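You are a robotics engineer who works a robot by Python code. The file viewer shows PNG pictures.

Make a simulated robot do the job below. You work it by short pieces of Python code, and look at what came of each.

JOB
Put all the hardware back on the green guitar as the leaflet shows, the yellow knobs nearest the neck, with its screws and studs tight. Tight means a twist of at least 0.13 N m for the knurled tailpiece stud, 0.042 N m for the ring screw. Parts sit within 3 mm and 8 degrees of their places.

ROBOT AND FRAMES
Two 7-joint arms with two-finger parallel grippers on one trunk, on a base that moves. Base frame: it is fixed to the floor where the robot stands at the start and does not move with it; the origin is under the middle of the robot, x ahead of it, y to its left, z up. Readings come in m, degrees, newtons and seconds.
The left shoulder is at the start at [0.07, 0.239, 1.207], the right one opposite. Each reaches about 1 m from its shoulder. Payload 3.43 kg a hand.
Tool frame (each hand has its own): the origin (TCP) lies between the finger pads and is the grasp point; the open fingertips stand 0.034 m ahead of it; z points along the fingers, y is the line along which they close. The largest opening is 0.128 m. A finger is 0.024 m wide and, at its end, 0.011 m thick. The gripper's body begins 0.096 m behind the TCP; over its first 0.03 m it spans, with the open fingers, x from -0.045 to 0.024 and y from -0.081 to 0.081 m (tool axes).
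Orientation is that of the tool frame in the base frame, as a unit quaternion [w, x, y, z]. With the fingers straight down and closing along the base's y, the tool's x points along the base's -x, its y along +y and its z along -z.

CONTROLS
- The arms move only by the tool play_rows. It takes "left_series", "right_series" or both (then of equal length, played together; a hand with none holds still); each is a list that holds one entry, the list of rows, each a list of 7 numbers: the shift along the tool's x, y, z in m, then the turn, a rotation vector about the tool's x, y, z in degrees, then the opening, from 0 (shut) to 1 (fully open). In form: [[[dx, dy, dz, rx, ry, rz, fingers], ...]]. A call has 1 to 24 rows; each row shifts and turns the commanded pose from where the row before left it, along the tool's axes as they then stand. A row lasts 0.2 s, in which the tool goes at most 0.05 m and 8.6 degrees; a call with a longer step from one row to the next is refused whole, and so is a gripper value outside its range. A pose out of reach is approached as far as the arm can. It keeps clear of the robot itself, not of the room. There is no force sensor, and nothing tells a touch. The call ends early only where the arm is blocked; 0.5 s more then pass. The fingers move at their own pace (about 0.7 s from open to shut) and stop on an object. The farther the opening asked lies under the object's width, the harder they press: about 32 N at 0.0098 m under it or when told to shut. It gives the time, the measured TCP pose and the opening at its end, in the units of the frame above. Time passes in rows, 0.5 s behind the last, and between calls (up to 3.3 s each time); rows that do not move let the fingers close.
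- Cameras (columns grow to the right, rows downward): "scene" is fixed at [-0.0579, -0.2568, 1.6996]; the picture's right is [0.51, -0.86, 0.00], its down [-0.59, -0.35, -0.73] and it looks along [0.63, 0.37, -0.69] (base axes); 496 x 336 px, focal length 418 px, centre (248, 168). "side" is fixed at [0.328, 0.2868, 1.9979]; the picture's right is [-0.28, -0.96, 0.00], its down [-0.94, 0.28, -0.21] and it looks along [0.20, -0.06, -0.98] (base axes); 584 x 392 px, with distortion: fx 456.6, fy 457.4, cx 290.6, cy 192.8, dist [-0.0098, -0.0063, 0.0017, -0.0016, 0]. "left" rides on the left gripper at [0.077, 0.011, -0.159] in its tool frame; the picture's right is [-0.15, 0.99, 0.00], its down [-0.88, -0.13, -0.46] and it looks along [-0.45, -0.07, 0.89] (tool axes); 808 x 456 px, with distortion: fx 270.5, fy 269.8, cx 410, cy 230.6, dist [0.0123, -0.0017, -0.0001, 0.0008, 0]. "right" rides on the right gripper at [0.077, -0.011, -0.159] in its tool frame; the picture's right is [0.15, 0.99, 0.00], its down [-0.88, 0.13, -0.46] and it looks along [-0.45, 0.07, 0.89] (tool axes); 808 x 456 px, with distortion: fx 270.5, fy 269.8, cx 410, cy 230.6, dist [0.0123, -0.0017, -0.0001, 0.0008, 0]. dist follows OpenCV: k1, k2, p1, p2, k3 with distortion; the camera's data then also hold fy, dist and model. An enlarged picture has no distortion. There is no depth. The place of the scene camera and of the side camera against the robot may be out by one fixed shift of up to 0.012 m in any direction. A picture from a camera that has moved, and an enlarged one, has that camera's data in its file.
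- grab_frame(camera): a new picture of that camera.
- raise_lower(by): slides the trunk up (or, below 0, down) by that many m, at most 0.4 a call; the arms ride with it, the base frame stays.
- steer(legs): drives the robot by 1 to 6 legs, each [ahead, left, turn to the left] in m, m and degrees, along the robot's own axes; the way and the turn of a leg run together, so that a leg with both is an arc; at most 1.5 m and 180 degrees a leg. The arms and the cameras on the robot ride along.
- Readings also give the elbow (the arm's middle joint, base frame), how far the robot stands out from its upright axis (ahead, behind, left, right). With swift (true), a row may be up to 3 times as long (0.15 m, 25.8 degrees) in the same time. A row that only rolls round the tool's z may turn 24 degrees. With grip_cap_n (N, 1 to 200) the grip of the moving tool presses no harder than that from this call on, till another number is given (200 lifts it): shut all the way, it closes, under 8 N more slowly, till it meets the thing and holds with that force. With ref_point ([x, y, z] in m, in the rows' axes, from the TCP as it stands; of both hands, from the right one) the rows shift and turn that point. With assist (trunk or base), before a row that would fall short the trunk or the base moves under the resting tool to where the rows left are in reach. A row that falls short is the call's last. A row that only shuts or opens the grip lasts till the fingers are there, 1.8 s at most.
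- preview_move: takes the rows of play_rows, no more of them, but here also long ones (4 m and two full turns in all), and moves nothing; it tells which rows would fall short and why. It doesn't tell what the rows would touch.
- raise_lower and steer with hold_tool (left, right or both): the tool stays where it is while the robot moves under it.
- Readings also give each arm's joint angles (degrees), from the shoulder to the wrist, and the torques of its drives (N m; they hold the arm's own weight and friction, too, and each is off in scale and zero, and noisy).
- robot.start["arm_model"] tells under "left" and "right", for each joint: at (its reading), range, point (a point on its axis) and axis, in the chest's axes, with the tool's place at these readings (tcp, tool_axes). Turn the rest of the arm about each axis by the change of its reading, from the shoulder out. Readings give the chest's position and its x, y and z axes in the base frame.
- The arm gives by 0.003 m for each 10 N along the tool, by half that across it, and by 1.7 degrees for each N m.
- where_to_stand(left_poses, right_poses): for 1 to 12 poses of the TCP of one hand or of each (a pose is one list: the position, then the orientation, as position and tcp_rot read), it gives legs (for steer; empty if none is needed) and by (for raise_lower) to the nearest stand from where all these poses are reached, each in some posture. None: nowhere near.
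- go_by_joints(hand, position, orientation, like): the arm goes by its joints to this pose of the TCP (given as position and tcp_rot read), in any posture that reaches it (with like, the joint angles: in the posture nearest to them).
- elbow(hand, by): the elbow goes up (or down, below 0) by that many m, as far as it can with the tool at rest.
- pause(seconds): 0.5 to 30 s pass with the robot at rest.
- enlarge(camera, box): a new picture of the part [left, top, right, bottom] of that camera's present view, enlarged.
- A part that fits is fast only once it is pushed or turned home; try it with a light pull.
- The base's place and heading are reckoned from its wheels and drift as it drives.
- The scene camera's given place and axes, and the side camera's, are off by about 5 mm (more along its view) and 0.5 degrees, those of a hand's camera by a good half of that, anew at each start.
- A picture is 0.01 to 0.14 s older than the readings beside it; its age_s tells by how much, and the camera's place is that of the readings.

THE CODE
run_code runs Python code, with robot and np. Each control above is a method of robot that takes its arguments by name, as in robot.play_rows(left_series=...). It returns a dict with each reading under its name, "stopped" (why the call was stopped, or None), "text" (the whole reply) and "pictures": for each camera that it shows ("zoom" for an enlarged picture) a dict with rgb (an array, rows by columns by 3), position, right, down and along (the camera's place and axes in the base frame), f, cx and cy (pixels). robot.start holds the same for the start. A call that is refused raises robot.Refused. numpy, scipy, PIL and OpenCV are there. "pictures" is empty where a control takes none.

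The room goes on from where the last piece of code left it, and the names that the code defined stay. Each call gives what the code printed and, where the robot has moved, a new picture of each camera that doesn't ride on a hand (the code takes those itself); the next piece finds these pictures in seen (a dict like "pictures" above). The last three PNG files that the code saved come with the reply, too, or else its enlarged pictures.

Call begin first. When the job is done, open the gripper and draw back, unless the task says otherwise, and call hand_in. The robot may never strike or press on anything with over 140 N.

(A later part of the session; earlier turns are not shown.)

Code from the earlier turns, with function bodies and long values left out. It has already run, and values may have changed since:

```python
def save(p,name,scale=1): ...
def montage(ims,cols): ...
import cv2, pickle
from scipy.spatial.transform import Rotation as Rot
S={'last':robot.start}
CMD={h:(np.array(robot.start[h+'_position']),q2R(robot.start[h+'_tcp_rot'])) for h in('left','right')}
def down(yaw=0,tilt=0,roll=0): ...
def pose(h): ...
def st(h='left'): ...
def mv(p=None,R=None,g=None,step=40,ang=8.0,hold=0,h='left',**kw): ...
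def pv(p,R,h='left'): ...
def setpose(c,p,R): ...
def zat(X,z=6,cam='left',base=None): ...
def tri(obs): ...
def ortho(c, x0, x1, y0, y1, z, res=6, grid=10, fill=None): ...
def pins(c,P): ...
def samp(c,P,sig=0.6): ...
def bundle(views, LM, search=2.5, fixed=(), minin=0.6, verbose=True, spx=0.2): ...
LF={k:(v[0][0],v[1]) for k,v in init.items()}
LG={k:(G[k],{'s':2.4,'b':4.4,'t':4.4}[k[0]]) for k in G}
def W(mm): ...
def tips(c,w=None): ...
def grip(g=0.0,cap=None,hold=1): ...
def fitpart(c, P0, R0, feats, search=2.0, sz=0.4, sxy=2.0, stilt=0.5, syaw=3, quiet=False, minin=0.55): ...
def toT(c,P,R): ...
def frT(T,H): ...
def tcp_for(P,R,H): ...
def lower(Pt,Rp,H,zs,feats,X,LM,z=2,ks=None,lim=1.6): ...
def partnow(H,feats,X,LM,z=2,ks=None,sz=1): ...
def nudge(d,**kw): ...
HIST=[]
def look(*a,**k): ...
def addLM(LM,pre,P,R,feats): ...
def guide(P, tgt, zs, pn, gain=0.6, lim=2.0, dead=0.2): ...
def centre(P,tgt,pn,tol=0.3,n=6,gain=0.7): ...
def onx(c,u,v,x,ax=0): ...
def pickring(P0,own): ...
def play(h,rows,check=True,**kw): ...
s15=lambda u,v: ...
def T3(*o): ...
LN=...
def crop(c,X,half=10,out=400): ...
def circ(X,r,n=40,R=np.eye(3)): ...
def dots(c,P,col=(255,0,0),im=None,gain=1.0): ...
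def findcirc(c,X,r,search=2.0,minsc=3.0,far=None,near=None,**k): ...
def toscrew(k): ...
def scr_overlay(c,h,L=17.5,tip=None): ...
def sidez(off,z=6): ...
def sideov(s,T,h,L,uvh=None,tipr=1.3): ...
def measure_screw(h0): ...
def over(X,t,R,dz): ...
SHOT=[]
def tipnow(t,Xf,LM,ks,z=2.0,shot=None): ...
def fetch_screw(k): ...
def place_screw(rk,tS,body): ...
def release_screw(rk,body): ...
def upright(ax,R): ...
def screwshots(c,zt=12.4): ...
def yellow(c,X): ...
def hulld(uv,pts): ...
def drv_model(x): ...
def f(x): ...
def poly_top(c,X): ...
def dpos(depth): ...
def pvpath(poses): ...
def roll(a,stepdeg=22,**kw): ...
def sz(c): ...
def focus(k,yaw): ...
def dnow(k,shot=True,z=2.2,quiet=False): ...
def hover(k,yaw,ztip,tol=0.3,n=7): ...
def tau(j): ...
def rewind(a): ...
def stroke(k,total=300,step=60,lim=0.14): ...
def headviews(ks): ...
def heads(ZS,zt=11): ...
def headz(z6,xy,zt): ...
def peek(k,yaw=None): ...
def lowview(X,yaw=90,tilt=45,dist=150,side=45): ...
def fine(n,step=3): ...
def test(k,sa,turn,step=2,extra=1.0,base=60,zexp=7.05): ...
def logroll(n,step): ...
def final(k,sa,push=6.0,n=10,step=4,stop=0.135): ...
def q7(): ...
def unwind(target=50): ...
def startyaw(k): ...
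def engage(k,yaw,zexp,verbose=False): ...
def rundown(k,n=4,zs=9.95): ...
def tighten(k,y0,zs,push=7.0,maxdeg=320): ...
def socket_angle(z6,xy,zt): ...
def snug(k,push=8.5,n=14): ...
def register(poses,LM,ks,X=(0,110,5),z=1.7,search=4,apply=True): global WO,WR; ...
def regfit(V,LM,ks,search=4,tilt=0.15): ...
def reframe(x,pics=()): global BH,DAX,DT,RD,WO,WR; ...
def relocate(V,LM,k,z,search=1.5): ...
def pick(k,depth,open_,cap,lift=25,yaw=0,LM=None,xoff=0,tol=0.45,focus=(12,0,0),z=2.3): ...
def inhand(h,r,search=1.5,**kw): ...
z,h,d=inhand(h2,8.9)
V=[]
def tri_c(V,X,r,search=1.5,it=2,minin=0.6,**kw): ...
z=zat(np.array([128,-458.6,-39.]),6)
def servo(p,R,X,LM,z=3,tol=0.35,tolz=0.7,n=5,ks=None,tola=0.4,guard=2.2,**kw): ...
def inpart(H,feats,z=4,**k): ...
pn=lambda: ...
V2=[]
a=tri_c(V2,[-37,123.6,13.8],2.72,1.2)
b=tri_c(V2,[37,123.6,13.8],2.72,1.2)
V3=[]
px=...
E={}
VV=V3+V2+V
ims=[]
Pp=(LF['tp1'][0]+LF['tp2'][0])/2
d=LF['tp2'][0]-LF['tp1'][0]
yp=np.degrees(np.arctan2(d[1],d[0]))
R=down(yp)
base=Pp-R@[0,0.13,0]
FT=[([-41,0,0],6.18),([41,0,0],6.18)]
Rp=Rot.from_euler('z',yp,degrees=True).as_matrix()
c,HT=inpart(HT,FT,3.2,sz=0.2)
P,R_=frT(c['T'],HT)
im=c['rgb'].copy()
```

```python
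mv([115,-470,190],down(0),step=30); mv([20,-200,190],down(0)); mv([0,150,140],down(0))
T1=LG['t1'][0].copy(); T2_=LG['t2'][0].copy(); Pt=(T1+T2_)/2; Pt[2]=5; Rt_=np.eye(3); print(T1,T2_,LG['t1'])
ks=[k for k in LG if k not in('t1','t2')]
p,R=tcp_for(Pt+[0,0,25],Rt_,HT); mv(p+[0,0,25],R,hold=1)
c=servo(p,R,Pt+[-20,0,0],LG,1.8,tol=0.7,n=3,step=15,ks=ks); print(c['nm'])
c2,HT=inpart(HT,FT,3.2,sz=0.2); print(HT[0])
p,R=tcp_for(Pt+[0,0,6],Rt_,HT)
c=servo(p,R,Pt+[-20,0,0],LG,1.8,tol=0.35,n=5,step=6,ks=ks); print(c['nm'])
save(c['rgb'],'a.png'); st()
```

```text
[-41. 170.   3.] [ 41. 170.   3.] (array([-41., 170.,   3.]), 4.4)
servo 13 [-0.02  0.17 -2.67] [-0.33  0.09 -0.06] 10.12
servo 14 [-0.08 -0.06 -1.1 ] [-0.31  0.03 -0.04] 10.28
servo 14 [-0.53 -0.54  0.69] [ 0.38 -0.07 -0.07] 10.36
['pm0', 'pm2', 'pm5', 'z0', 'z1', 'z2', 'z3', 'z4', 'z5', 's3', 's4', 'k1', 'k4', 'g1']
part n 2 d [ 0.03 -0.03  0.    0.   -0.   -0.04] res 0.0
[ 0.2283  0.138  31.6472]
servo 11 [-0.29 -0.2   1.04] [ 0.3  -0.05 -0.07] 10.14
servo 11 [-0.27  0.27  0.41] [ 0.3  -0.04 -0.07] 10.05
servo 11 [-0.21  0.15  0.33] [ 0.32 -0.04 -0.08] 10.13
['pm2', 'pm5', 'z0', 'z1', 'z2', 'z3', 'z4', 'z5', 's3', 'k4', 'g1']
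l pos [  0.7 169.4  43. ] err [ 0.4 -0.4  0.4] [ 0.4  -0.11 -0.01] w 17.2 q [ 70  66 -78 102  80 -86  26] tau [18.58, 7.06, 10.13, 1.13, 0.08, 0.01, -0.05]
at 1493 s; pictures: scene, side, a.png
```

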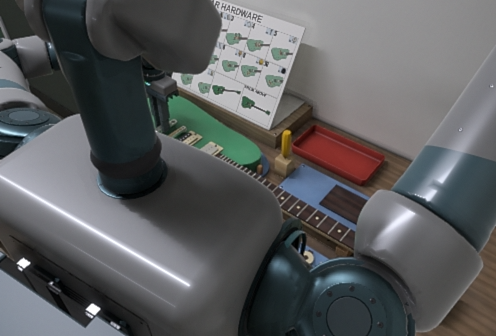

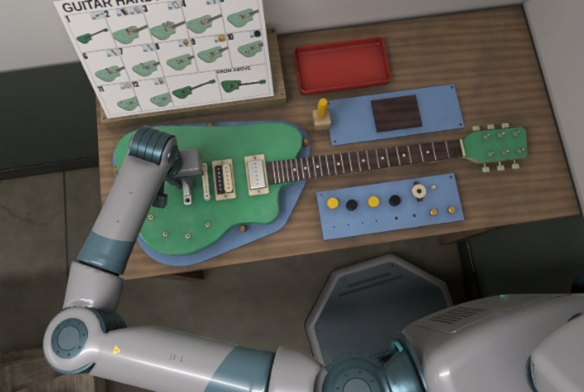

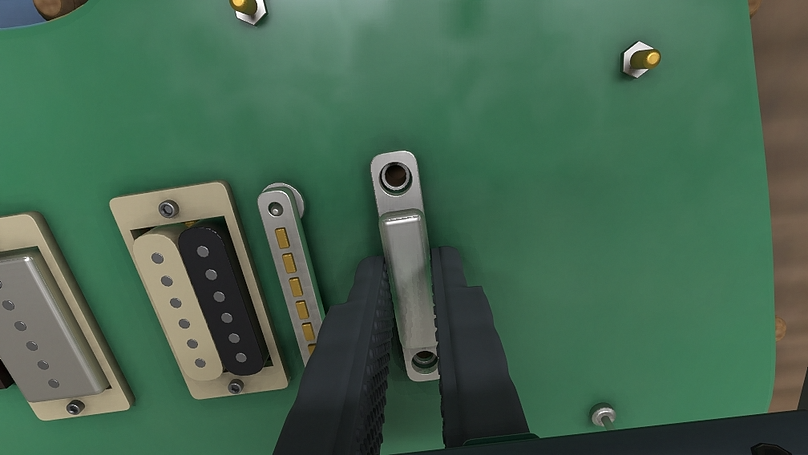

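```python
SHOT.clear()
pn=lambda: tipnow(HT[0],Pt+[-20,0,0],LG,ks,1.8,shot=(HT[0]+HT[1]@[-41,0,-3],14))
c,P=pn()
c,P=guide(P,Pt,[9.8,8.3,6.8,5.3,4],pn,lim=1.6)
save(montage(SHOT,3),'a.png'); c2,H2=inpart(HT,FT,3.2,sz=0.2); print(H2[0])
```

```text
n 11 tip [ -0.19 170.33  11.33] cmd-true [ 0.2 -0.2 -0.3] tau [18.58, 7.06, 10.13, 1.13, 0.08, 0.01, -0.05]
n 11 tip [ -0.05 169.27   9.65] cmd-true [ 0.   0.7 -0.2] tau [18.13, 7.88, 10.02, 1.08, -0.02, 0.1, 0.0]
n 11 tip [ -0.15 169.89   7.85] cmd-true [0.2 0.5 0.1] tau [18.28, 7.53, 10.25, 0.73, 0.07, 0.05, -0.09]
n 11 tip [  0.52 170.04   6.33] cmd-true [-0.5  0.4  0.1] tau [18.11, 6.9, 10.01, 1.01, -0.01, 0.11, -0.01]
n 11 tip [ -0.13 169.89   5.36] cmd-true [-0.2  0.5 -0.4] tau [17.33, 7.9, 9.8, 1.36, 0.1, 0.01, -0.01]
n 11 tip [ -0.53 169.71   5.32] cmd-true [ 0.3  0.7 -1.6] tau [15.86, 7.13, 8.65, 1.0, 0.31, -0.06, -0.06]
part n 2 d [ 0.15  0.16 -0.02  0.    0.17 -0.31] res 0.01
[ 0.0832  0.2975 31.669 ]
at 1495 s; pictures: scene, side, a.png
```

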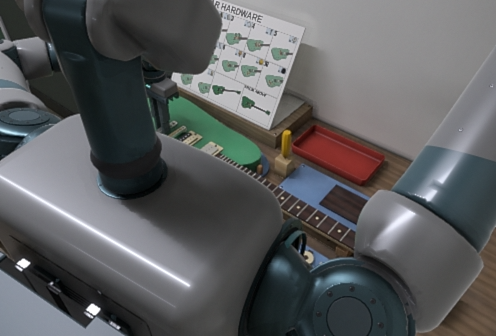

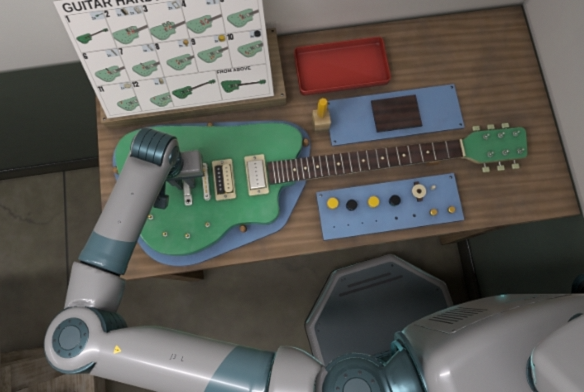

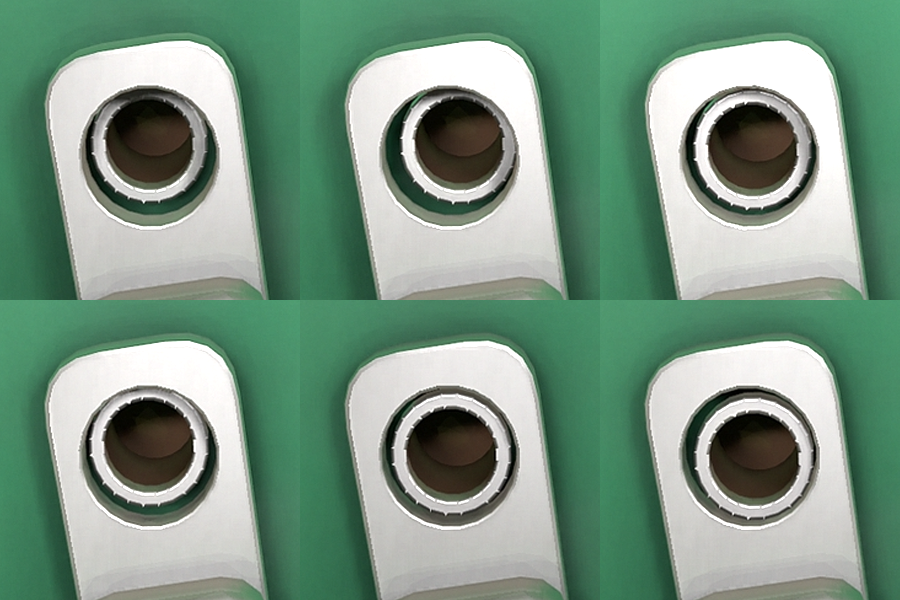

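```python
nudge([0,-0.4,1.4],step=2); c,P=pn()
grip(W(27)); nudge([0,0,14],step=4); nudge([0,0,30],step=10)
V4=[]
for p,yaw,X in [([-10,175,80],0,[-10,165,0]),([0,170,80],-85,[-10,165,0]),([0,170,80],70,[-10,160,0])]:
    mv(p,down(yaw),g=W(115),hold=2); c=look(np.array(X,float),LG,2.0,ks); V4.append(c)
a=tri_c(V4,[-41,170,5],6.2,1.0,rtol=0.02); b=tri_c(V4,[41,170,5],6.2,1.0,rtol=0.02)
save(montage([crop(c,np.array([x,170,4.]),14,350)['rgb'] for x in (-41,41) for c in V4],3),'a.png')
mv([-30,130,150],down(0),g=W(30)); mv([-90,-100,150],down(0)); mv([-140,-410,90],down(0),hold=1)
c=look(LN['u1'][0]+[15,0,0],LN,3.0); save(c['rgb'],'b.png'); print(LN['u1'],LN['u2'])
```

```text
n 11 tip [ -0.55 169.68   5.33] cmd-true [ 0.3  0.4 -0.3] tau [16.91, 6.6, 8.86, 2.26, 0.97, -0.12, -0.01]
w 27.6
loc ['pm0', 'pm2', 'pm5', 'z3', 'z4', 'z5', 's3', 'k4', 'sw', 'g1', 'g2'] d [-0.94  0.41 -0.26 -0.03  0.01  0.04] res 0.42
loc ['z0', 'z1', 'z2', 'z3', 'z4', 'z5', 'k2', 'k3', 'g1', 'g2'] d [-0.25 -0.09 -0.65  0.03  0.01  0.01] res 0.13
loc ['z0', 'z1', 'z2', 'z3', 'z4', 's4', 'k1', 'k2', 'k3', 'g1', 'g2'] d [ 0.14  0.27 -0.32 -0.04 -0.03 -0.02] res 0.3
n 2 [-41.61 169.7    5.14] r [6.16 6.24] res 0.1
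n 3 [ 40.73 169.71   4.65] r [6.27 6.27 6.18] res 0.17
loc ['u1', 'u2', 'n2', 'wao'] d [-0.   -0.49 -1.11  0.01 -0.01 -0.03] res 1.07
(array([-143.8168, -414.55  ,  -21.8533]), np.float64(8.036041690602648)) (array([-143.4433, -459.6337,  -21.5792]), np.float64(7.942965599353373))
at 1514 s; pictures: scene, side, a.png, b.png
```

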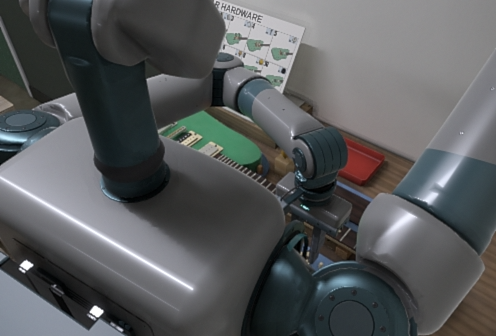

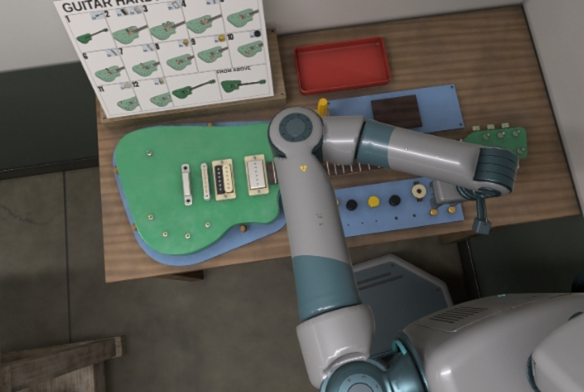

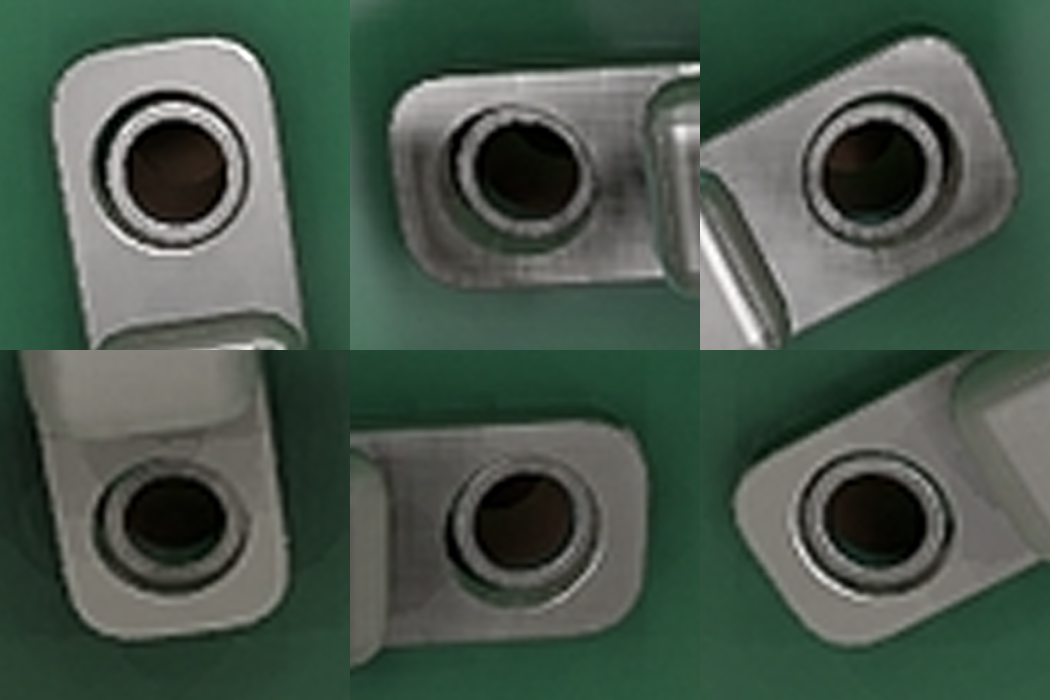

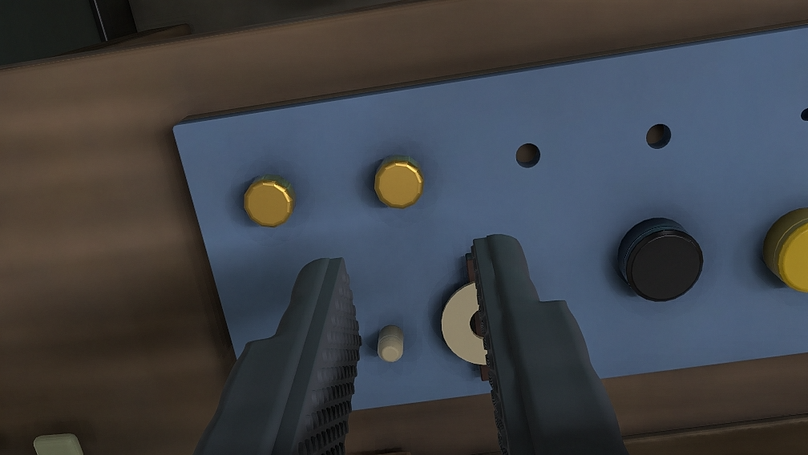

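```python
hs=pick('u1',4.0,30,30)
z,h,d=inhand(hs,8.04); print(h,d['r'],d['inl'])
save(crop(z,z['T'][0]+z['T'][1]@hs,20,500)['rgb'],'b.png'); st()
mv([-140,-400,150],down(0),step=30); mv([-90,-100,150],down(0)); mv([0,100,130],down(35),hold=2)
p,R=pose('left'); X=p+R@hs
a=zat(X,6,'scene'); save(crop(a,X,30,600)['rgb'],'a.png')
print('elev',np.degrees(np.arcsin((a['position'][2]-X[2])/np.linalg.norm(a['position']-X))))
```

```text
servo 1 [ 1.94 -1.55 -0.35] [0.12 0.18 0.28] 8.67
servo 1 [-0.98 -0.67  0.22] [0.04 0.14 0.26] 8.6
servo 1 [-0.67 -0.44  0.39] [0.04 0.16 0.25] 8.99
Traceback (most recent call last):
  File "code151", line 1, in <module>
    hs=pick('u1',4.0,30,30)
  File "code121", line 6, in pick
    c=servo([base[0],base[1],X[2]+34+6],R,X+focus,LM,z,tol=0.7,n=3,step=15); assert k in c['nm'],c['nm']
                                                                                    ^^^^^^^^^^^^
AssertionError: ['n2']
at 1517 s; pictures: scene, side, 3028_zoom.png, 3030_zoom.png, 3032_zoom.png
```

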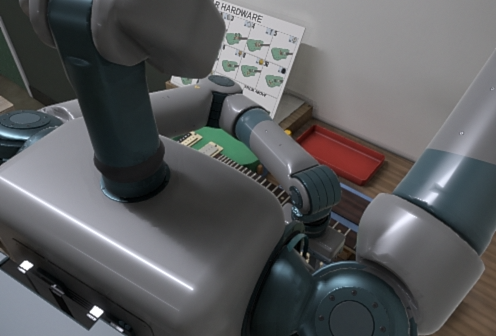

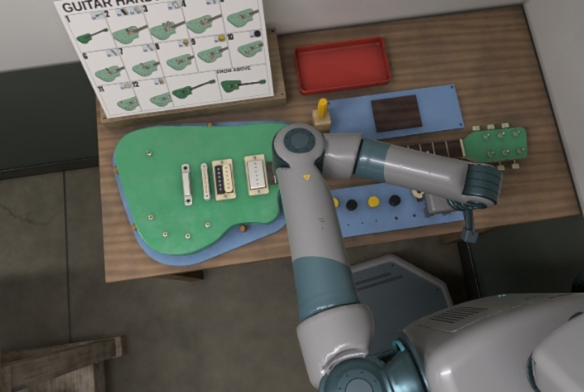

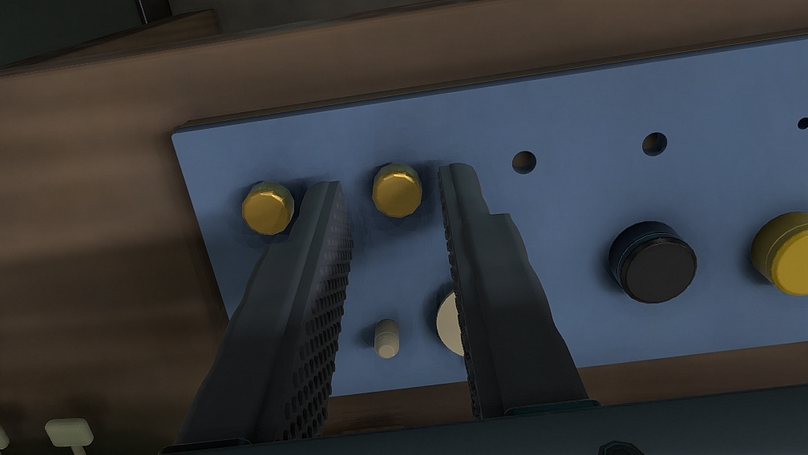

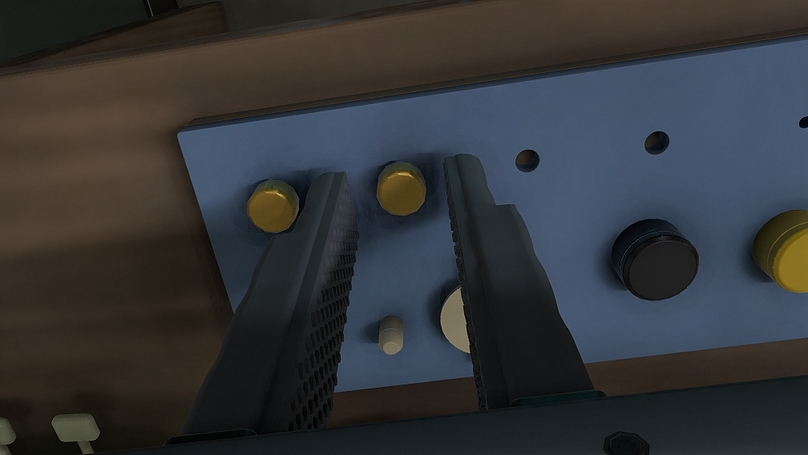

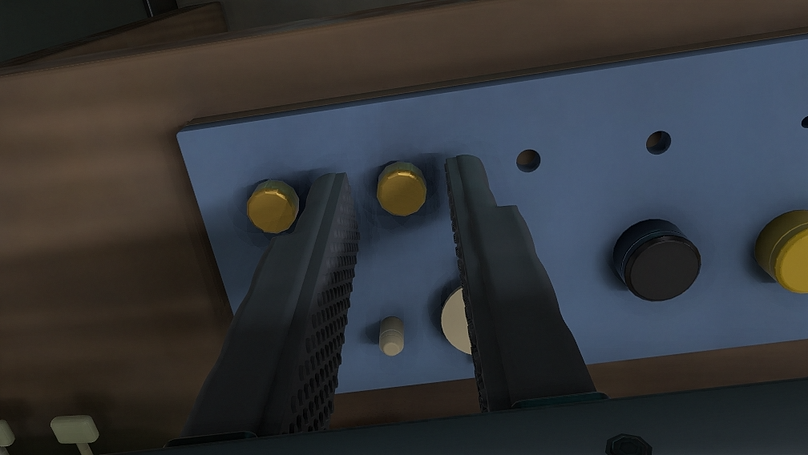

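```python
cA=c; cB=HIST[-1]
for k,X in [('o1',[-144.3,-324.6,-35.7]),('o2',[-144.1,-369.6,-35.7])]:
    d=findcirc(cA,X,4.4,2.0); d2=findcirc(cB,X,4.4,2.0); print(d['C'],d['r'],d['inl'],d2['C'],d2['inl']); LN[k]=(d['C'],d['r'])
c=look(LN['u1'][0]+[12,0,0],LN,2.3)
z=zat(LN['u1'][0],6); setpose(z,*c['T'])
for kw in [dict(),dict(far=100,fixr=True,rtol=0),dict(far=110),dict(near=100,fixr=True,rtol=0)]:
    for cc in (cA,c,z):
        for k in ('u1','u2'):
            d=findcirc(cc,LN[k][0],8.1,1.5,**kw); print(kw,k,None if d is None else (d['C'].round(2),round(d['r'],2),round(d['inl'],2)))
cc=crop(z,LN['u1'][0],14,600); im=np.clip(cc['rgb']*1.5,0,255).astype(np.uint8)
for dz in (0,-8):
    for u in pins(cc,circ(LN['u1'][0]+[0,0,dz],8.1,36)): cv2.circle(im,(int(round(u[0])),int(round(u[1]))),1,(255,0,0),-1)
save(im,'a.png')
```

```text
[-144.4809 -324.6396  -35.7   ] 4.217547128956285 1.0 [-144.7156 -324.8401  -35.7   ] 1.0
[-144.1866 -369.6477  -35.7   ] 4.221662608729959 1.0 [-144.3901 -369.9066  -35.7   ] 1.0
loc ['n2', 'wao', 'o1', 'o2'] d [ 0.75 -0.73 -0.5  -0.01  0.01 -0.06] res 0.28
{} u1 (array([-143.88, -414.37,  -21.85]), np.float64(7.1), np.float64(0.9))
{} u2 (array([-143.04, -459.48,  -21.58]), np.float64(7.64), np.float64(0.75))
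{} u1 (array([-143.85, -414.64,  -21.85]), np.float64(8.32), np.float64(0.71))
{} u2 (array([-143.1 , -459.54,  -21.58]), np.float64(7.76), np.float64(0.58))
{} u1 (array([-143.45, -414.79,  -21.85]), np.float64(8.05), np.float64(0.27))
{} u2 (array([-142.82, -459.67,  -21.58]), np.float64(7.68), np.float64(0.33))
{'far': 100, 'fixr': True, 'rtol': 0} u1 (array([-143.68, -414.86,  -21.85]), 8.1, np.float64(0.85))
{'far': 100, 'fixr': True, 'rtol': 0} u2 (array([-143.52, -459.76,  -21.58]), 8.1, np.float64(0.81))
{'far': 100, 'fixr': True, 'rtol': 0} u1 (array([-143.59, -414.64,  -21.85]), 8.1, np.float64(0.71))
{'far': 100, 'fixr': True, 'rtol': 0} u2 (array([-143.49, -459.57,  -21.58]), 8.1, np.float64(0.67))
{'far': 100, 'fixr': True, 'rtol': 0} u1 (array([-143.43, -414.68,  -21.85]), 8.1, np.float64(0.31))
{'far': 100, 'fixr': True, 'rtol': 0} u2 (array([-143.24, -459.68,  -21.58]), 8.1, np.float64(0.38))
{'far': 110} u1 (array([-143.92, -414.39,  -21.85]), np.float64(7.12), np.float64(0.9))
{'far': 110} u2 (array([-143.69, -459.63,  -21.58]), np.float64(8.25), np.float64(0.85))
{'far': 110} u1 (array([-143.93, -414.63,  -21.85]), np.float64(8.36), np.float64(0.96))
{'far': 110} u2 (array([-143.85, -459.33,  -21.58]), np.float64(8.41), np.float64(0.77))
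{'far': 110} u1 (array([-143.66, -414.61,  -21.85]), np.float64(8.27), np.float64(0.58))
{'far': 110} u2 (array([-143.51, -459.57,  -21.58]), np.float64(8.31), np.float64(0.58))
{'near': 100, 'fixr': True, 'rtol': 0} u1 (array([-143.01, -415.08,  -21.85]), 8.1, np.float64(0.58))
{'near': 100, 'fixr': True, 'rtol': 0} u2 (array([-143.01, -460.28,  -21.58]), 8.1, np.float64(0.6))
{'near': 100, 'fixr': True, 'rtol': 0} u1 (array([-142.97, -414.8 ,  -21.85]), 8.1, np.float64(0.42))
{'near': 100, 'fixr': True, 'rtol': 0} u2 (array([-142.81, -460.15,  -21.58]), 8.1, np.float64(0.46))
{'near': 100, 'fixr': True, 'rtol': 0} u1 (array([-142.73, -414.7 ,  -21.85]), 8.1, np.float64(0.31))
{'near': 100, 'fixr': True, 'rtol': 0} u2 (array([-142.59, -460.24,  -21.58]), 8.1, np.float64(0.23))
at 1517 s; pictures: a.png
```

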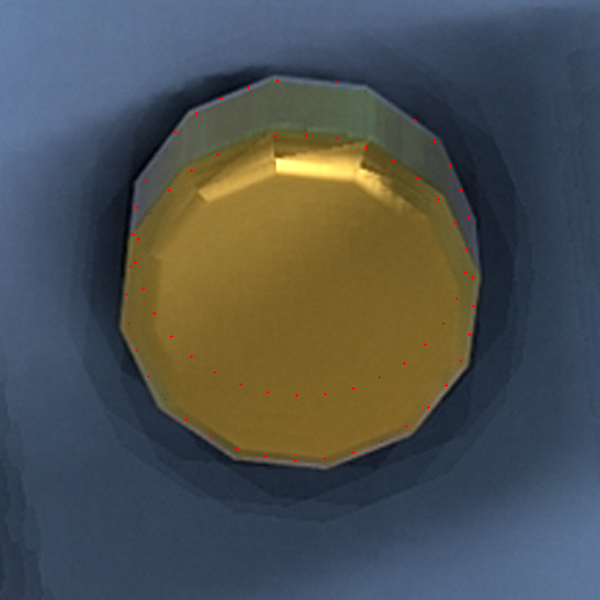

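```python
from scipy.optimize import minimize
def gonpts(X,ph,ap=8.2,n=12,m=5):
    a=np.radians(ph+360/n*np.arange(n)); N=np.c_[np.cos(a),np.sin(a),0*a]; Tn=np.c_[-np.sin(a),np.cos(a),0*a]
    t=np.linspace(-0.8,0.8,m)*ap*np.tan(np.pi/n)
    return (np.array(X)+ap*N[:,None]+t[None,:,None]*Tn[:,None]).reshape(-1,3),np.repeat(N,m,0)
def findgon(c,X,ap=8.2,search=1.5):
    X=np.array(X,float); mmpx=np.dot(X-c['position'],c['along'])/c['f']; d=max(mmpx*1.2,0.18)
    def sc(x,d=d):
        P,N=gonpts(X+[x[0],x[1],0],x[2],ap); a=samp(c,P+N*d); b=samp(c,P-N*d)
        ya=a[:,0]-a[:,2]; yb=b[:,0]-b[:,2]
        return -np.sqrt(np.clip(yb-ya,0,None)+1).mean()
    g=np.arange(-search,search+.01,0.3)
    best=min(((sc([x,y,p],0.35),x,y,p) for x in g for y in g for p in (0,7.5,15,22.5)))
    rs=[minimize(sc,[best[1],best[2],p],method='Nelder-Mead',options=dict(initial_simplex=np.array([best[1],best[2],p])+np.array([[0,0,0],[.2,0,0],[0,.2,0],[0,0,4.]]),xatol=0.01,fatol=1e-3)) for p in (0,10,20)]
    s=min(rs,key=lambda s:s.fun); return dict(C=X+[s.x[0],s.x[1],0],ph=(s.x[2]+15)%30-15,sc=-s.fun)
for cc in (cA,c,z):
    for k in ('u1','u2'): print(k,findgon(cc,LN[k][0]))
d=findgon(z,LN['u1'][0]); cc=crop(z,LN['u1'][0],14,600); im=np.clip(cc['rgb']*1.5,0,255).astype(np.uint8)
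for dz in (0,-8):
    for u in pins(cc,gonpts(d['C']+[0,0,dz],d['ph'])[0]): cv2.circle(im,(int(round(u[0])),int(round(u[1]))),1,(255,0,0),-1)
save(im,'a.png')
```

```text
u1 {'C': array([-143.8453, -414.7585,  -21.8533]), 'ph': np.float64(-14.032881775281272), 'sc': np.float64(7.409395694732666)}
u2 {'C': array([-143.6222, -459.6966,  -21.5792]), 'ph': np.float64(-14.979462191651542), 'sc': np.float64(7.482816696166992)}
u1 {'C': array([-143.8738, -414.6962,  -21.8533]), 'ph': np.float64(-13.826153634248762), 'sc': np.float64(6.12275505065918)}
u2 {'C': array([-143.7245, -459.5843,  -21.5792]), 'ph': np.float64(-13.076795635441854), 'sc': np.float64(6.166022300720215)}
u1 {'C': array([-143.7915, -414.5856,  -21.8533]), 'ph': np.float64(-13.896963393389651), 'sc': np.float64(5.766565799713135)}
u2 {'C': array([-143.5851, -459.5188,  -21.5792]), 'ph': np.float64(-14.145176080740349), 'sc': np.float64(5.734324932098389)}
at 1517 s; pictures: a.png
```

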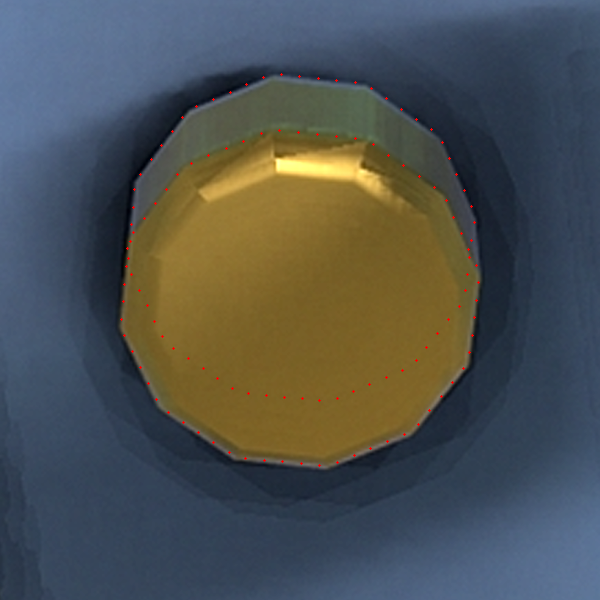

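```python
def pickstud(k,depth=3.8,yaw0=-14):
    X=LN[k][0]; ks=[q for q in LN if q not in('u1','u2')]
    R=down(yaw0); base=X-R@[0,0.13,0]
    mv([base[0],base[1],X[2]+34+8],R,g=W(26),hold=1,step=20)
    c=servo([base[0],base[1],X[2]+34+6],R,X+[12,15,0],LN,2.2,tol=0.7,n=3,step=15,ks=ks)
    d=findgon(c,X); print(d,c['nm']); assert d['sc']>4 and np.linalg.norm(d['C']-X)<1.3
    X=d['C']; ph=yaw0+(d['ph']-yaw0+15)%30-15; R=down(ph); base=X-R@[0,0.13,0]
    c=servo([base[0],base[1],X[2]+34-depth],R,X+[12,15,0],LN,2.2,tol=0.45,tolz=0.5,n=6,step=4,ks=ks)
    d=findgon(c,X); h=toT(c,d['C'],np.eye(3))[0]; print(d,h); assert d['sc']>4
    grip(0,30); LN.pop(k)
    nudge([0,0,14],step=3); nudge([0,0,30],step=12); return h
def gonhand(h):
    p,R=pose('left'); z=zat(p+R@h,6); p,R=z['T']; d=findgon(z,p+R@h,search=0.9); return z,R.T@(d['C']-p),d
def gonpic(z,d,out=400,half=16):
    cc=crop(z,d['C'],half,out); im=np.clip(cc['rgb']*1.4,0,255).astype(np.uint8)
    for dz in (0,-8):
        for u in pins(cc,gonpts(d['C']+[0,0,dz],d['ph'])[0]): cv2.circle(im,(int(round(u[0])),int(round(u[1]))),1,(255,0,0),-1)
    return im
hs=pickstud('u1')
z,h,d=gonhand(hs); print(h,d); save(gonpic(z,d,500),'b.png'); st()
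mv([-140,-400,150],down(0),step=30); mv([-90,-100,150],down(0)); mv([0,100,130],down(35),hold=2)
p,R=pose('left'); X=p+R@hs
a=zat(X,6,'scene'); save(crop(a,X,30,600)['rgb'],'a.png')
print('elev',np.degrees(np.arcsin((a['position'][2]-X[2])/np.linalg.norm(a['position']-X))))
```

```text
servo 3 [-0.15 -0.51 -0.33] [0.29 0.37 0.21] 8.63
{'C': array([-143.7999, -414.6641,  -21.8533]), 'ph': np.float64(-14.22225717339838), 'sc': np.float64(6.217898368835449)} ['n2', 'o1', 'o2']
servo 3 [ 0.14  0.39 -0.99] [0.3  0.42 0.49] 8.85
servo 3 [0.41 0.86 0.29] [-0.12  0.11 -0.04] 9.15
servo 3 [ 0.14  0.54 -0.4 ] [-0.12  0.14 -0.07] 8.64
servo 3 [ 0.34 -0.69 -0.42] [-0.07  0.13 -0.06] 8.99
servo 3 [-0.4  -0.34 -0.01] [-0.14  0.11 -0.09] 8.67
servo 4 [-0.69 -0.39  0.2 ] [-0.14  0.12 -0.11] 8.83
{'C': array([-143.826 , -414.7196,  -21.8533]), 'ph': np.float64(-13.761112569771207), 'sc': np.float64(6.088841915130615)} [-0.6005  0.7022 30.4014]
w 15.4
[-0.5973  0.1972 30.399 ] {'C': array([-143.681 , -414.8894,   23.5661]), 'ph': np.float64(-14.320065140957503), 'sc': np.float64(4.396637916564941)}
l pos [-144.2 -415.1   53.9] err [-0.3 -0.3  1.6] [ 0.11 -0.12 -0.09] w 15.4 q [ 77  -1 -94 123  77 -94 102] tau [21.04, -1.14, 9.2, 1.3, 0.17, -0.01, -0.08]
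elev 35.91123878335531
at 1532 s; pictures: scene, side, b.png, a.png
```

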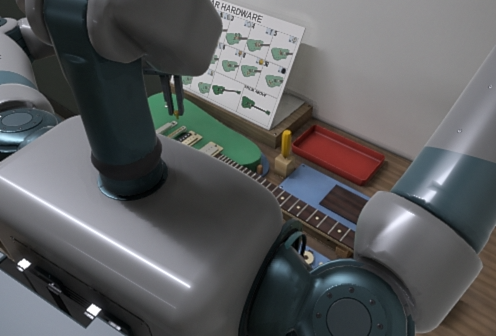

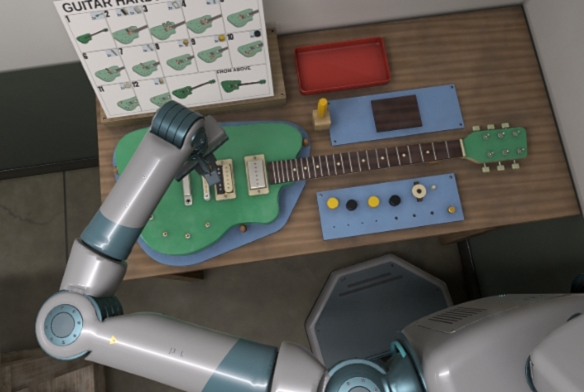

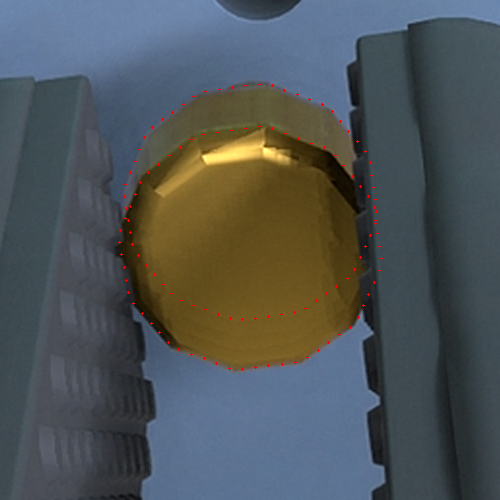

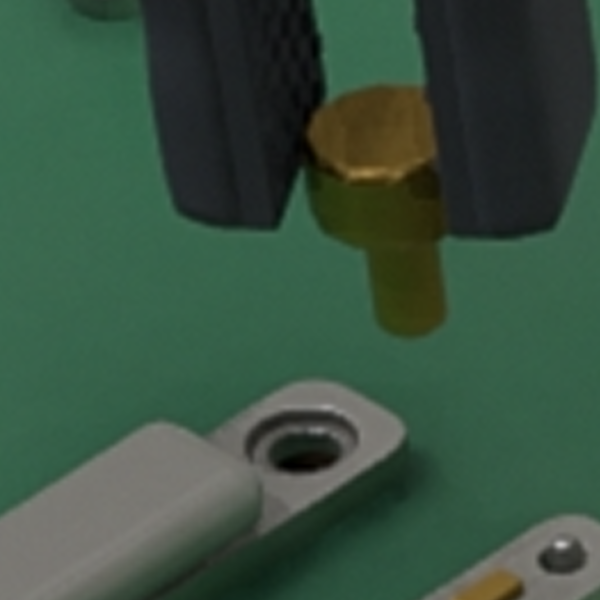

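```python
hs=np.array([-0.6,0.17,30.4]); R=down(0); ks=[k for k in LG if k not in('t1','t2')]
mv([-41,170,100],R,hold=1)
c=servo(over(T1,hs,R,36),R,T1+[-5,0,0],LG,1.8,tol=0.8,n=3,step=15,ks=ks)
z,h,d=gonhand(hs); print(h,d['ph'],c['nm'])
c=servo(over(T1,hs,R,26),R,T1+[-5,0,0],LG,1.8,tol=0.3,tolz=0.8,n=5,step=5,ks=ks)
SHOT.clear(); pn=lambda: tipnow(hs,T1+[-5,0,0],LG,ks,1.8,shot=(hs,18))
c,P=pn()
c,P=guide(P,T1,[27,25,23,21,19,17.5],pn,lim=1.6)
save(montage(SHOT,4),'a.png')
```

```text
servo 15 [ 1.4  -0.18 -1.8 ] [-0.09 -0.04 -0.29] 9.79
servo 15 [ 0.47 -0.42  1.06] [-0.06 -0.12 -0.28] 10.03
servo 14 [-0.14 -0.57  0.88] [-0.07 -0.06 -0.28] 9.7
[-0.5575  0.1945 30.4   ] -0.857911996844182 ['pm0', 'pm2', 'pm5', 'z0', 'z1', 'z2', 'z3', 'z4', 'z5', 'k1', 'k2', 'k3', 'k4', 'g1']
servo 14 [-1.29 -0.45  0.92] [-0.1  -0.08 -0.28] 9.76
servo 14 [-0.06 -0.2   0.47] [-0.13 -0.07 -0.27] 9.91
n 14 tip [-41.02 169.73  29.47] cmd-true [ 0.1  0.2 -0.5] tau [15.59, 4.55, 9.91, 0.44, -0.01, 0.01, 0.0]
n 14 tip [-40.24 169.42  26.59] cmd-true [-0.7  0.7 -0.1] tau [15.6, 5.44, 9.7, 0.85, 0.0, 0.13, 0.01]
n 14 tip [-40.94 169.45  24.89] cmd-true [-0.5  1.  -0.4] tau [15.46, 5.44, 9.77, 0.32, 0.13, 0.12, -0.09]
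n 14 tip [-40.36 170.45  23.39] cmd-true [-1.1  0.3 -0.9] tau [15.66, 4.86, 9.83, -0.02, -0.12, 0.09, -0.08]
n 14 tip [-40.91 170.45  21.79] cmd-true [-0.9  0.1 -1.3] tau [15.5, 5.77, 9.65, 0.9, 0.05, 0.12, 0.01]
n 14 tip [-40.41 170.24  19.19] cmd-true [-1.4  0.  -0.7] tau [15.69, 4.94, 9.79, 0.41, -0.05, 0.21, -0.02]
n 14 tip [-40.84 170.12  17.88] cmd-true [-1.3 -0.  -0.8] tau [15.19, 5.8, 9.61, 0.56, 0.2, 0.06, -0.03]
at 1541 s; pictures: scene, side, a.png
```

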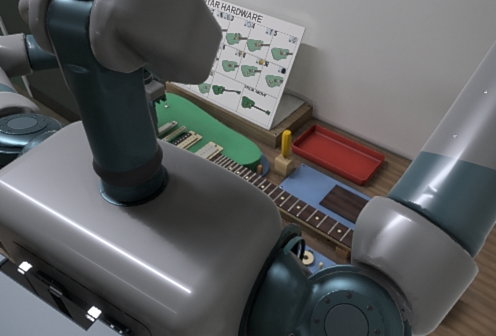

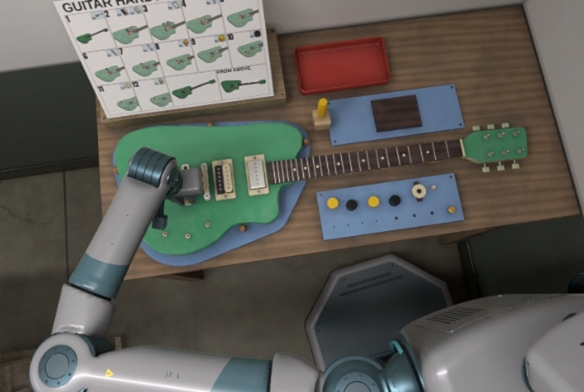

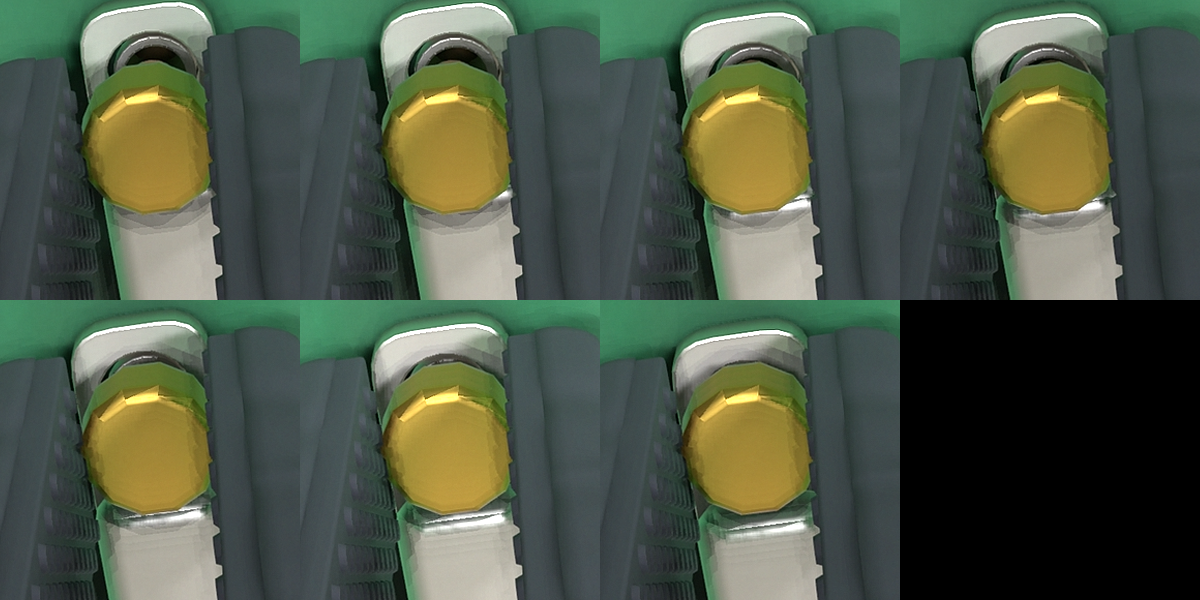

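```python
SHOT.clear()
for i in range(7):
    e=T1[:2]-P[:2]; e[np.abs(e)<0.25]=0
    nudge([*(e*0.4),-1.0],step=3); c,P=pn()
    if tau(2)<8.4: break
save(montage(SHOT,4),'a.png'); z,h,d=gonhand(hs); print(h,d['ph']); st()
```

```text
n 14 tip [-40.86 170.12  17.89] cmd-true [-1.3 -0.  -1.9] tau [13.75, 5.71, 8.42, 1.15, 0.38, -0.11, -0.01]
n 14 tip [-40.84 170.12  17.88] cmd-true [-1.2 -0.  -2.8] tau [12.82, 5.05, 7.47, 0.62, 0.41, -0.1, -0.1]
[-0.5147  0.2697 30.3997] -1.6807580270141784
l pos [-42.6 169.6  49. ] err [ 0.2 -0.4  3.6] [ 0.02 -0.23 -0.3 ] w 15.4 q [ 76  72 -86 109  83 -83  28] tau [12.82, 5.05, 7.47, 0.62, 0.41, -0.1, -0.1]
at 1542 s; pictures: scene, side, a.png
```

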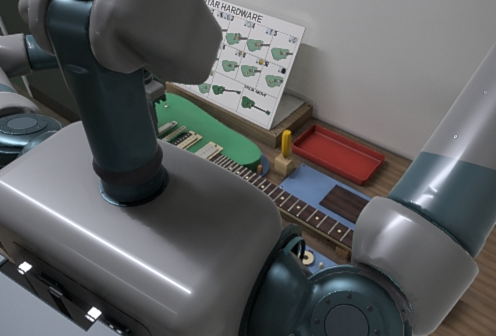

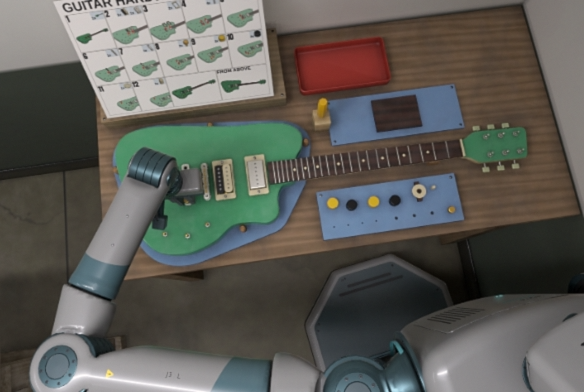

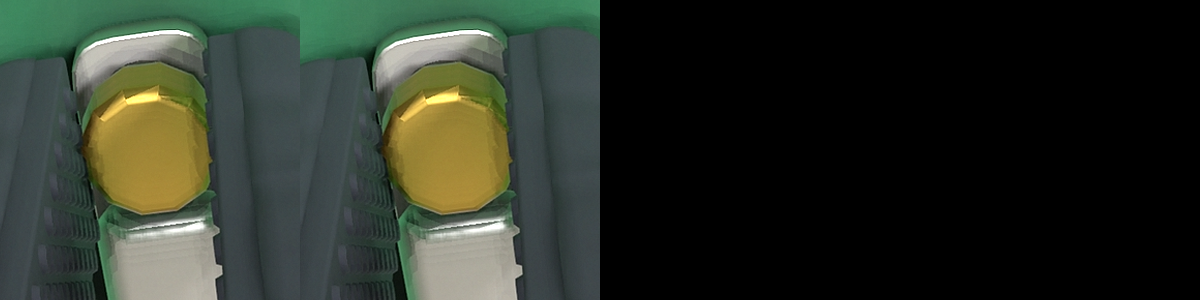

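```python
def yawof(R): return float(np.degrees(np.arctan2(-R[1,0],-R[0,0])))
def turn(a,h,dz=0,dxy=(0,0),hold=1,ang=8.0):
    p,R=CMD['left']; X=p+R@h; R2=Rot.from_euler('z',-a,degrees=True).as_matrix()@R
    X2=X+[dxy[0],dxy[1],dz]; return mv(X2-R2@h,R2,hold=hold,ang=ang)
def sn(h,T,shot=True):
    c=look(T+[0,0,0],LG,1.7,ks,quiet=True); P=c['T'][0]+c['T'][1]@h; ct=CMD['left'][0]+CMD['left'][1]@h-P
    print('n',len(c['nm']),'yaw',round(yawof(c['T'][1]),1),'lag',round((yawof(c['T'][1])-yawof(CMD['left'][1])+180)%360-180,2),'P',P.round(2),'c-t',ct.round(1),'q7',round(q7()),'tau',S['last']['left_joint torques'])
    if shot:
        z6=zat(P,6); setpose(z6,*c['T']); SHOT.append(np.clip(crop(z6,P,22,250)['rgb']*1.4,0,255).astype(np.uint8))
    return c,P,ct
SHOT.clear(); nudge([0.7,0,0.8]); c,P,ct=sn(hs,T1)
for i in range(6):
    turn(30,hs,dz=np.clip(-2.0-ct[2],-0.4,0.4),dxy=-0.3*ct[:2]); c,P,ct=sn(hs,T1)
    if tau(6)<-0.2: break
save(montage(SHOT,4),'a.png'); z,h,d=gonhand(hs); print(h,d['ph'])
```

```text
n 14 yaw -0.3 lag -0.25 P [-40.81 170.14  17.87] c-t [-0.7  0.  -2. ] q7 28 tau [13.2, 5.34, 7.5, 0.9, 0.39, -0.12, -0.06]
n 5 yaw -29.7 lag 0.28 P [-40.78 170.12  17.82] c-t [-0.5  0.  -1.9] q7 -2 tau [13.2, 5.4, 8.14, 0.72, 0.34, 0.05, -0.05]
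n 5 yaw -59.8 lag 0.15 P [-40.84 169.92  17.66] c-t [-0.3  0.2 -1.8] q7 -32 tau [13.67, 4.97, 7.38, 0.74, 0.33, -0.17, -0.07]
n 8 yaw -89.7 lag 0.3 P [-40.86 169.87  17.56] c-t [-0.2  0.2 -1.9] q7 -62 tau [14.64, 3.44, 8.4, 0.73, -0.01, 0.85, -0.07]
n 10 yaw -119.9 lag 0.11 P [-41.01 169.75  17.44] c-t [ 0.   0.3 -1.9] q7 -92 tau [14.13, 3.4, 8.97, 1.26, 0.57, 0.44, -0.07]
n 12 yaw -150.0 lag -0.02 P [-41.15 169.76  17.3 ] c-t [ 0.2  0.2 -1.9] q7 -122 tau [16.22, 4.62, 9.91, 0.68, -0.01, 0.66, -0.1]
n 12 yaw -179.9 lag 0.1 P [-41.19 169.88  17.28] c-t [ 0.1 -0.  -2. ] q7 -152 tau [14.4, 3.06, 9.02, 0.13, 0.01, 0.79, -0.07]
[-0.6081  0.1747 30.4   ] -1.1200382214110043
at 1549 s; pictures: scene, side, a.png
```

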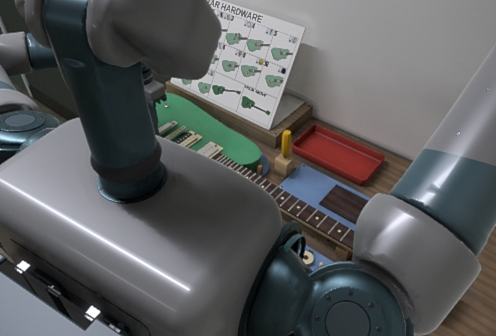

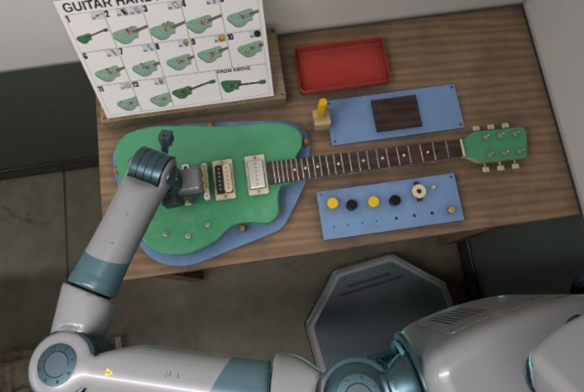

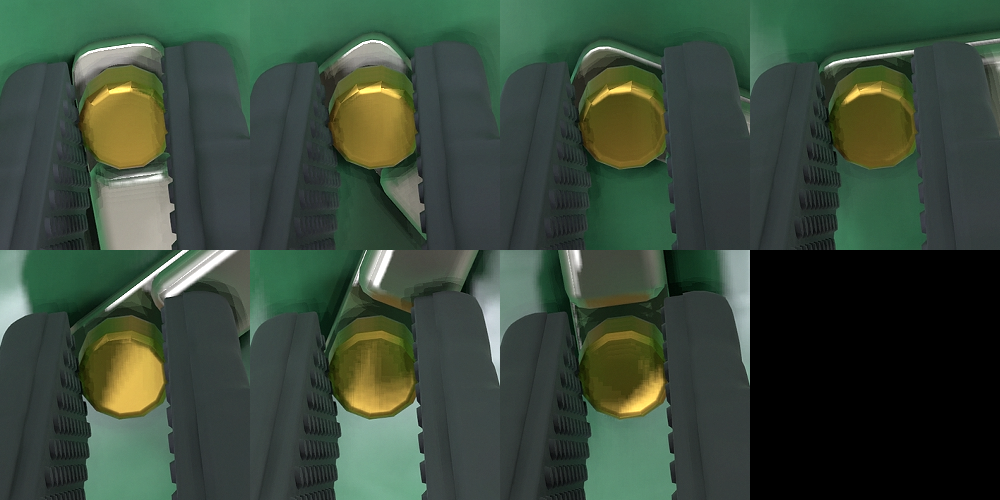

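```python
nudge([0,0,1.8]); grip(W(24)); nudge([0,0,12],step=4)
roll(-180,22,hold=1)
R=down(0); mv([0,170,60],R,g=W(4),hold=2,step=15)
c=servo([0,170,49.5],R,np.array([-20,170,0.]),LG,1.8,tol=0.8,n=3,step=5,ks=ks)
t0=tau(2)
for i in range(8):
    nudge([0,0,-1.0]); c=look(np.array([-20,170,0.]),LG,1.8,ks,quiet=True); print(c['T'][0].round(2),(CMD['left'][0]-c['T'][0]).round(1),tau(2))
    if t0-tau(2)>1.3: break
zbar=c['T'][0][2]
nudge([0,0,15],step=5); save(c['rgb'],'a.png')
```

```text
w 24.4
servo 14 [-1.03  0.35  2.37] [-0.19 -0.23 -0.24] 9.74
servo 16 [1.23 0.06 0.68] [-0.19 -0.23 -0.23] 9.99
servo 15 [ 0.62  0.15 -0.44] [-0.17 -0.27 -0.25] 10.08
[ -0.06 169.93  47.81] [0.1 0.1 0.7] 9.69
[ -0.08 169.41  46.91] [0.1 0.6 0.6] 9.44
[ -0.11 169.3   46.85] [ 0.1  0.7 -0.3] 7.97
at 1560 s; pictures: scene, side, a.png
```

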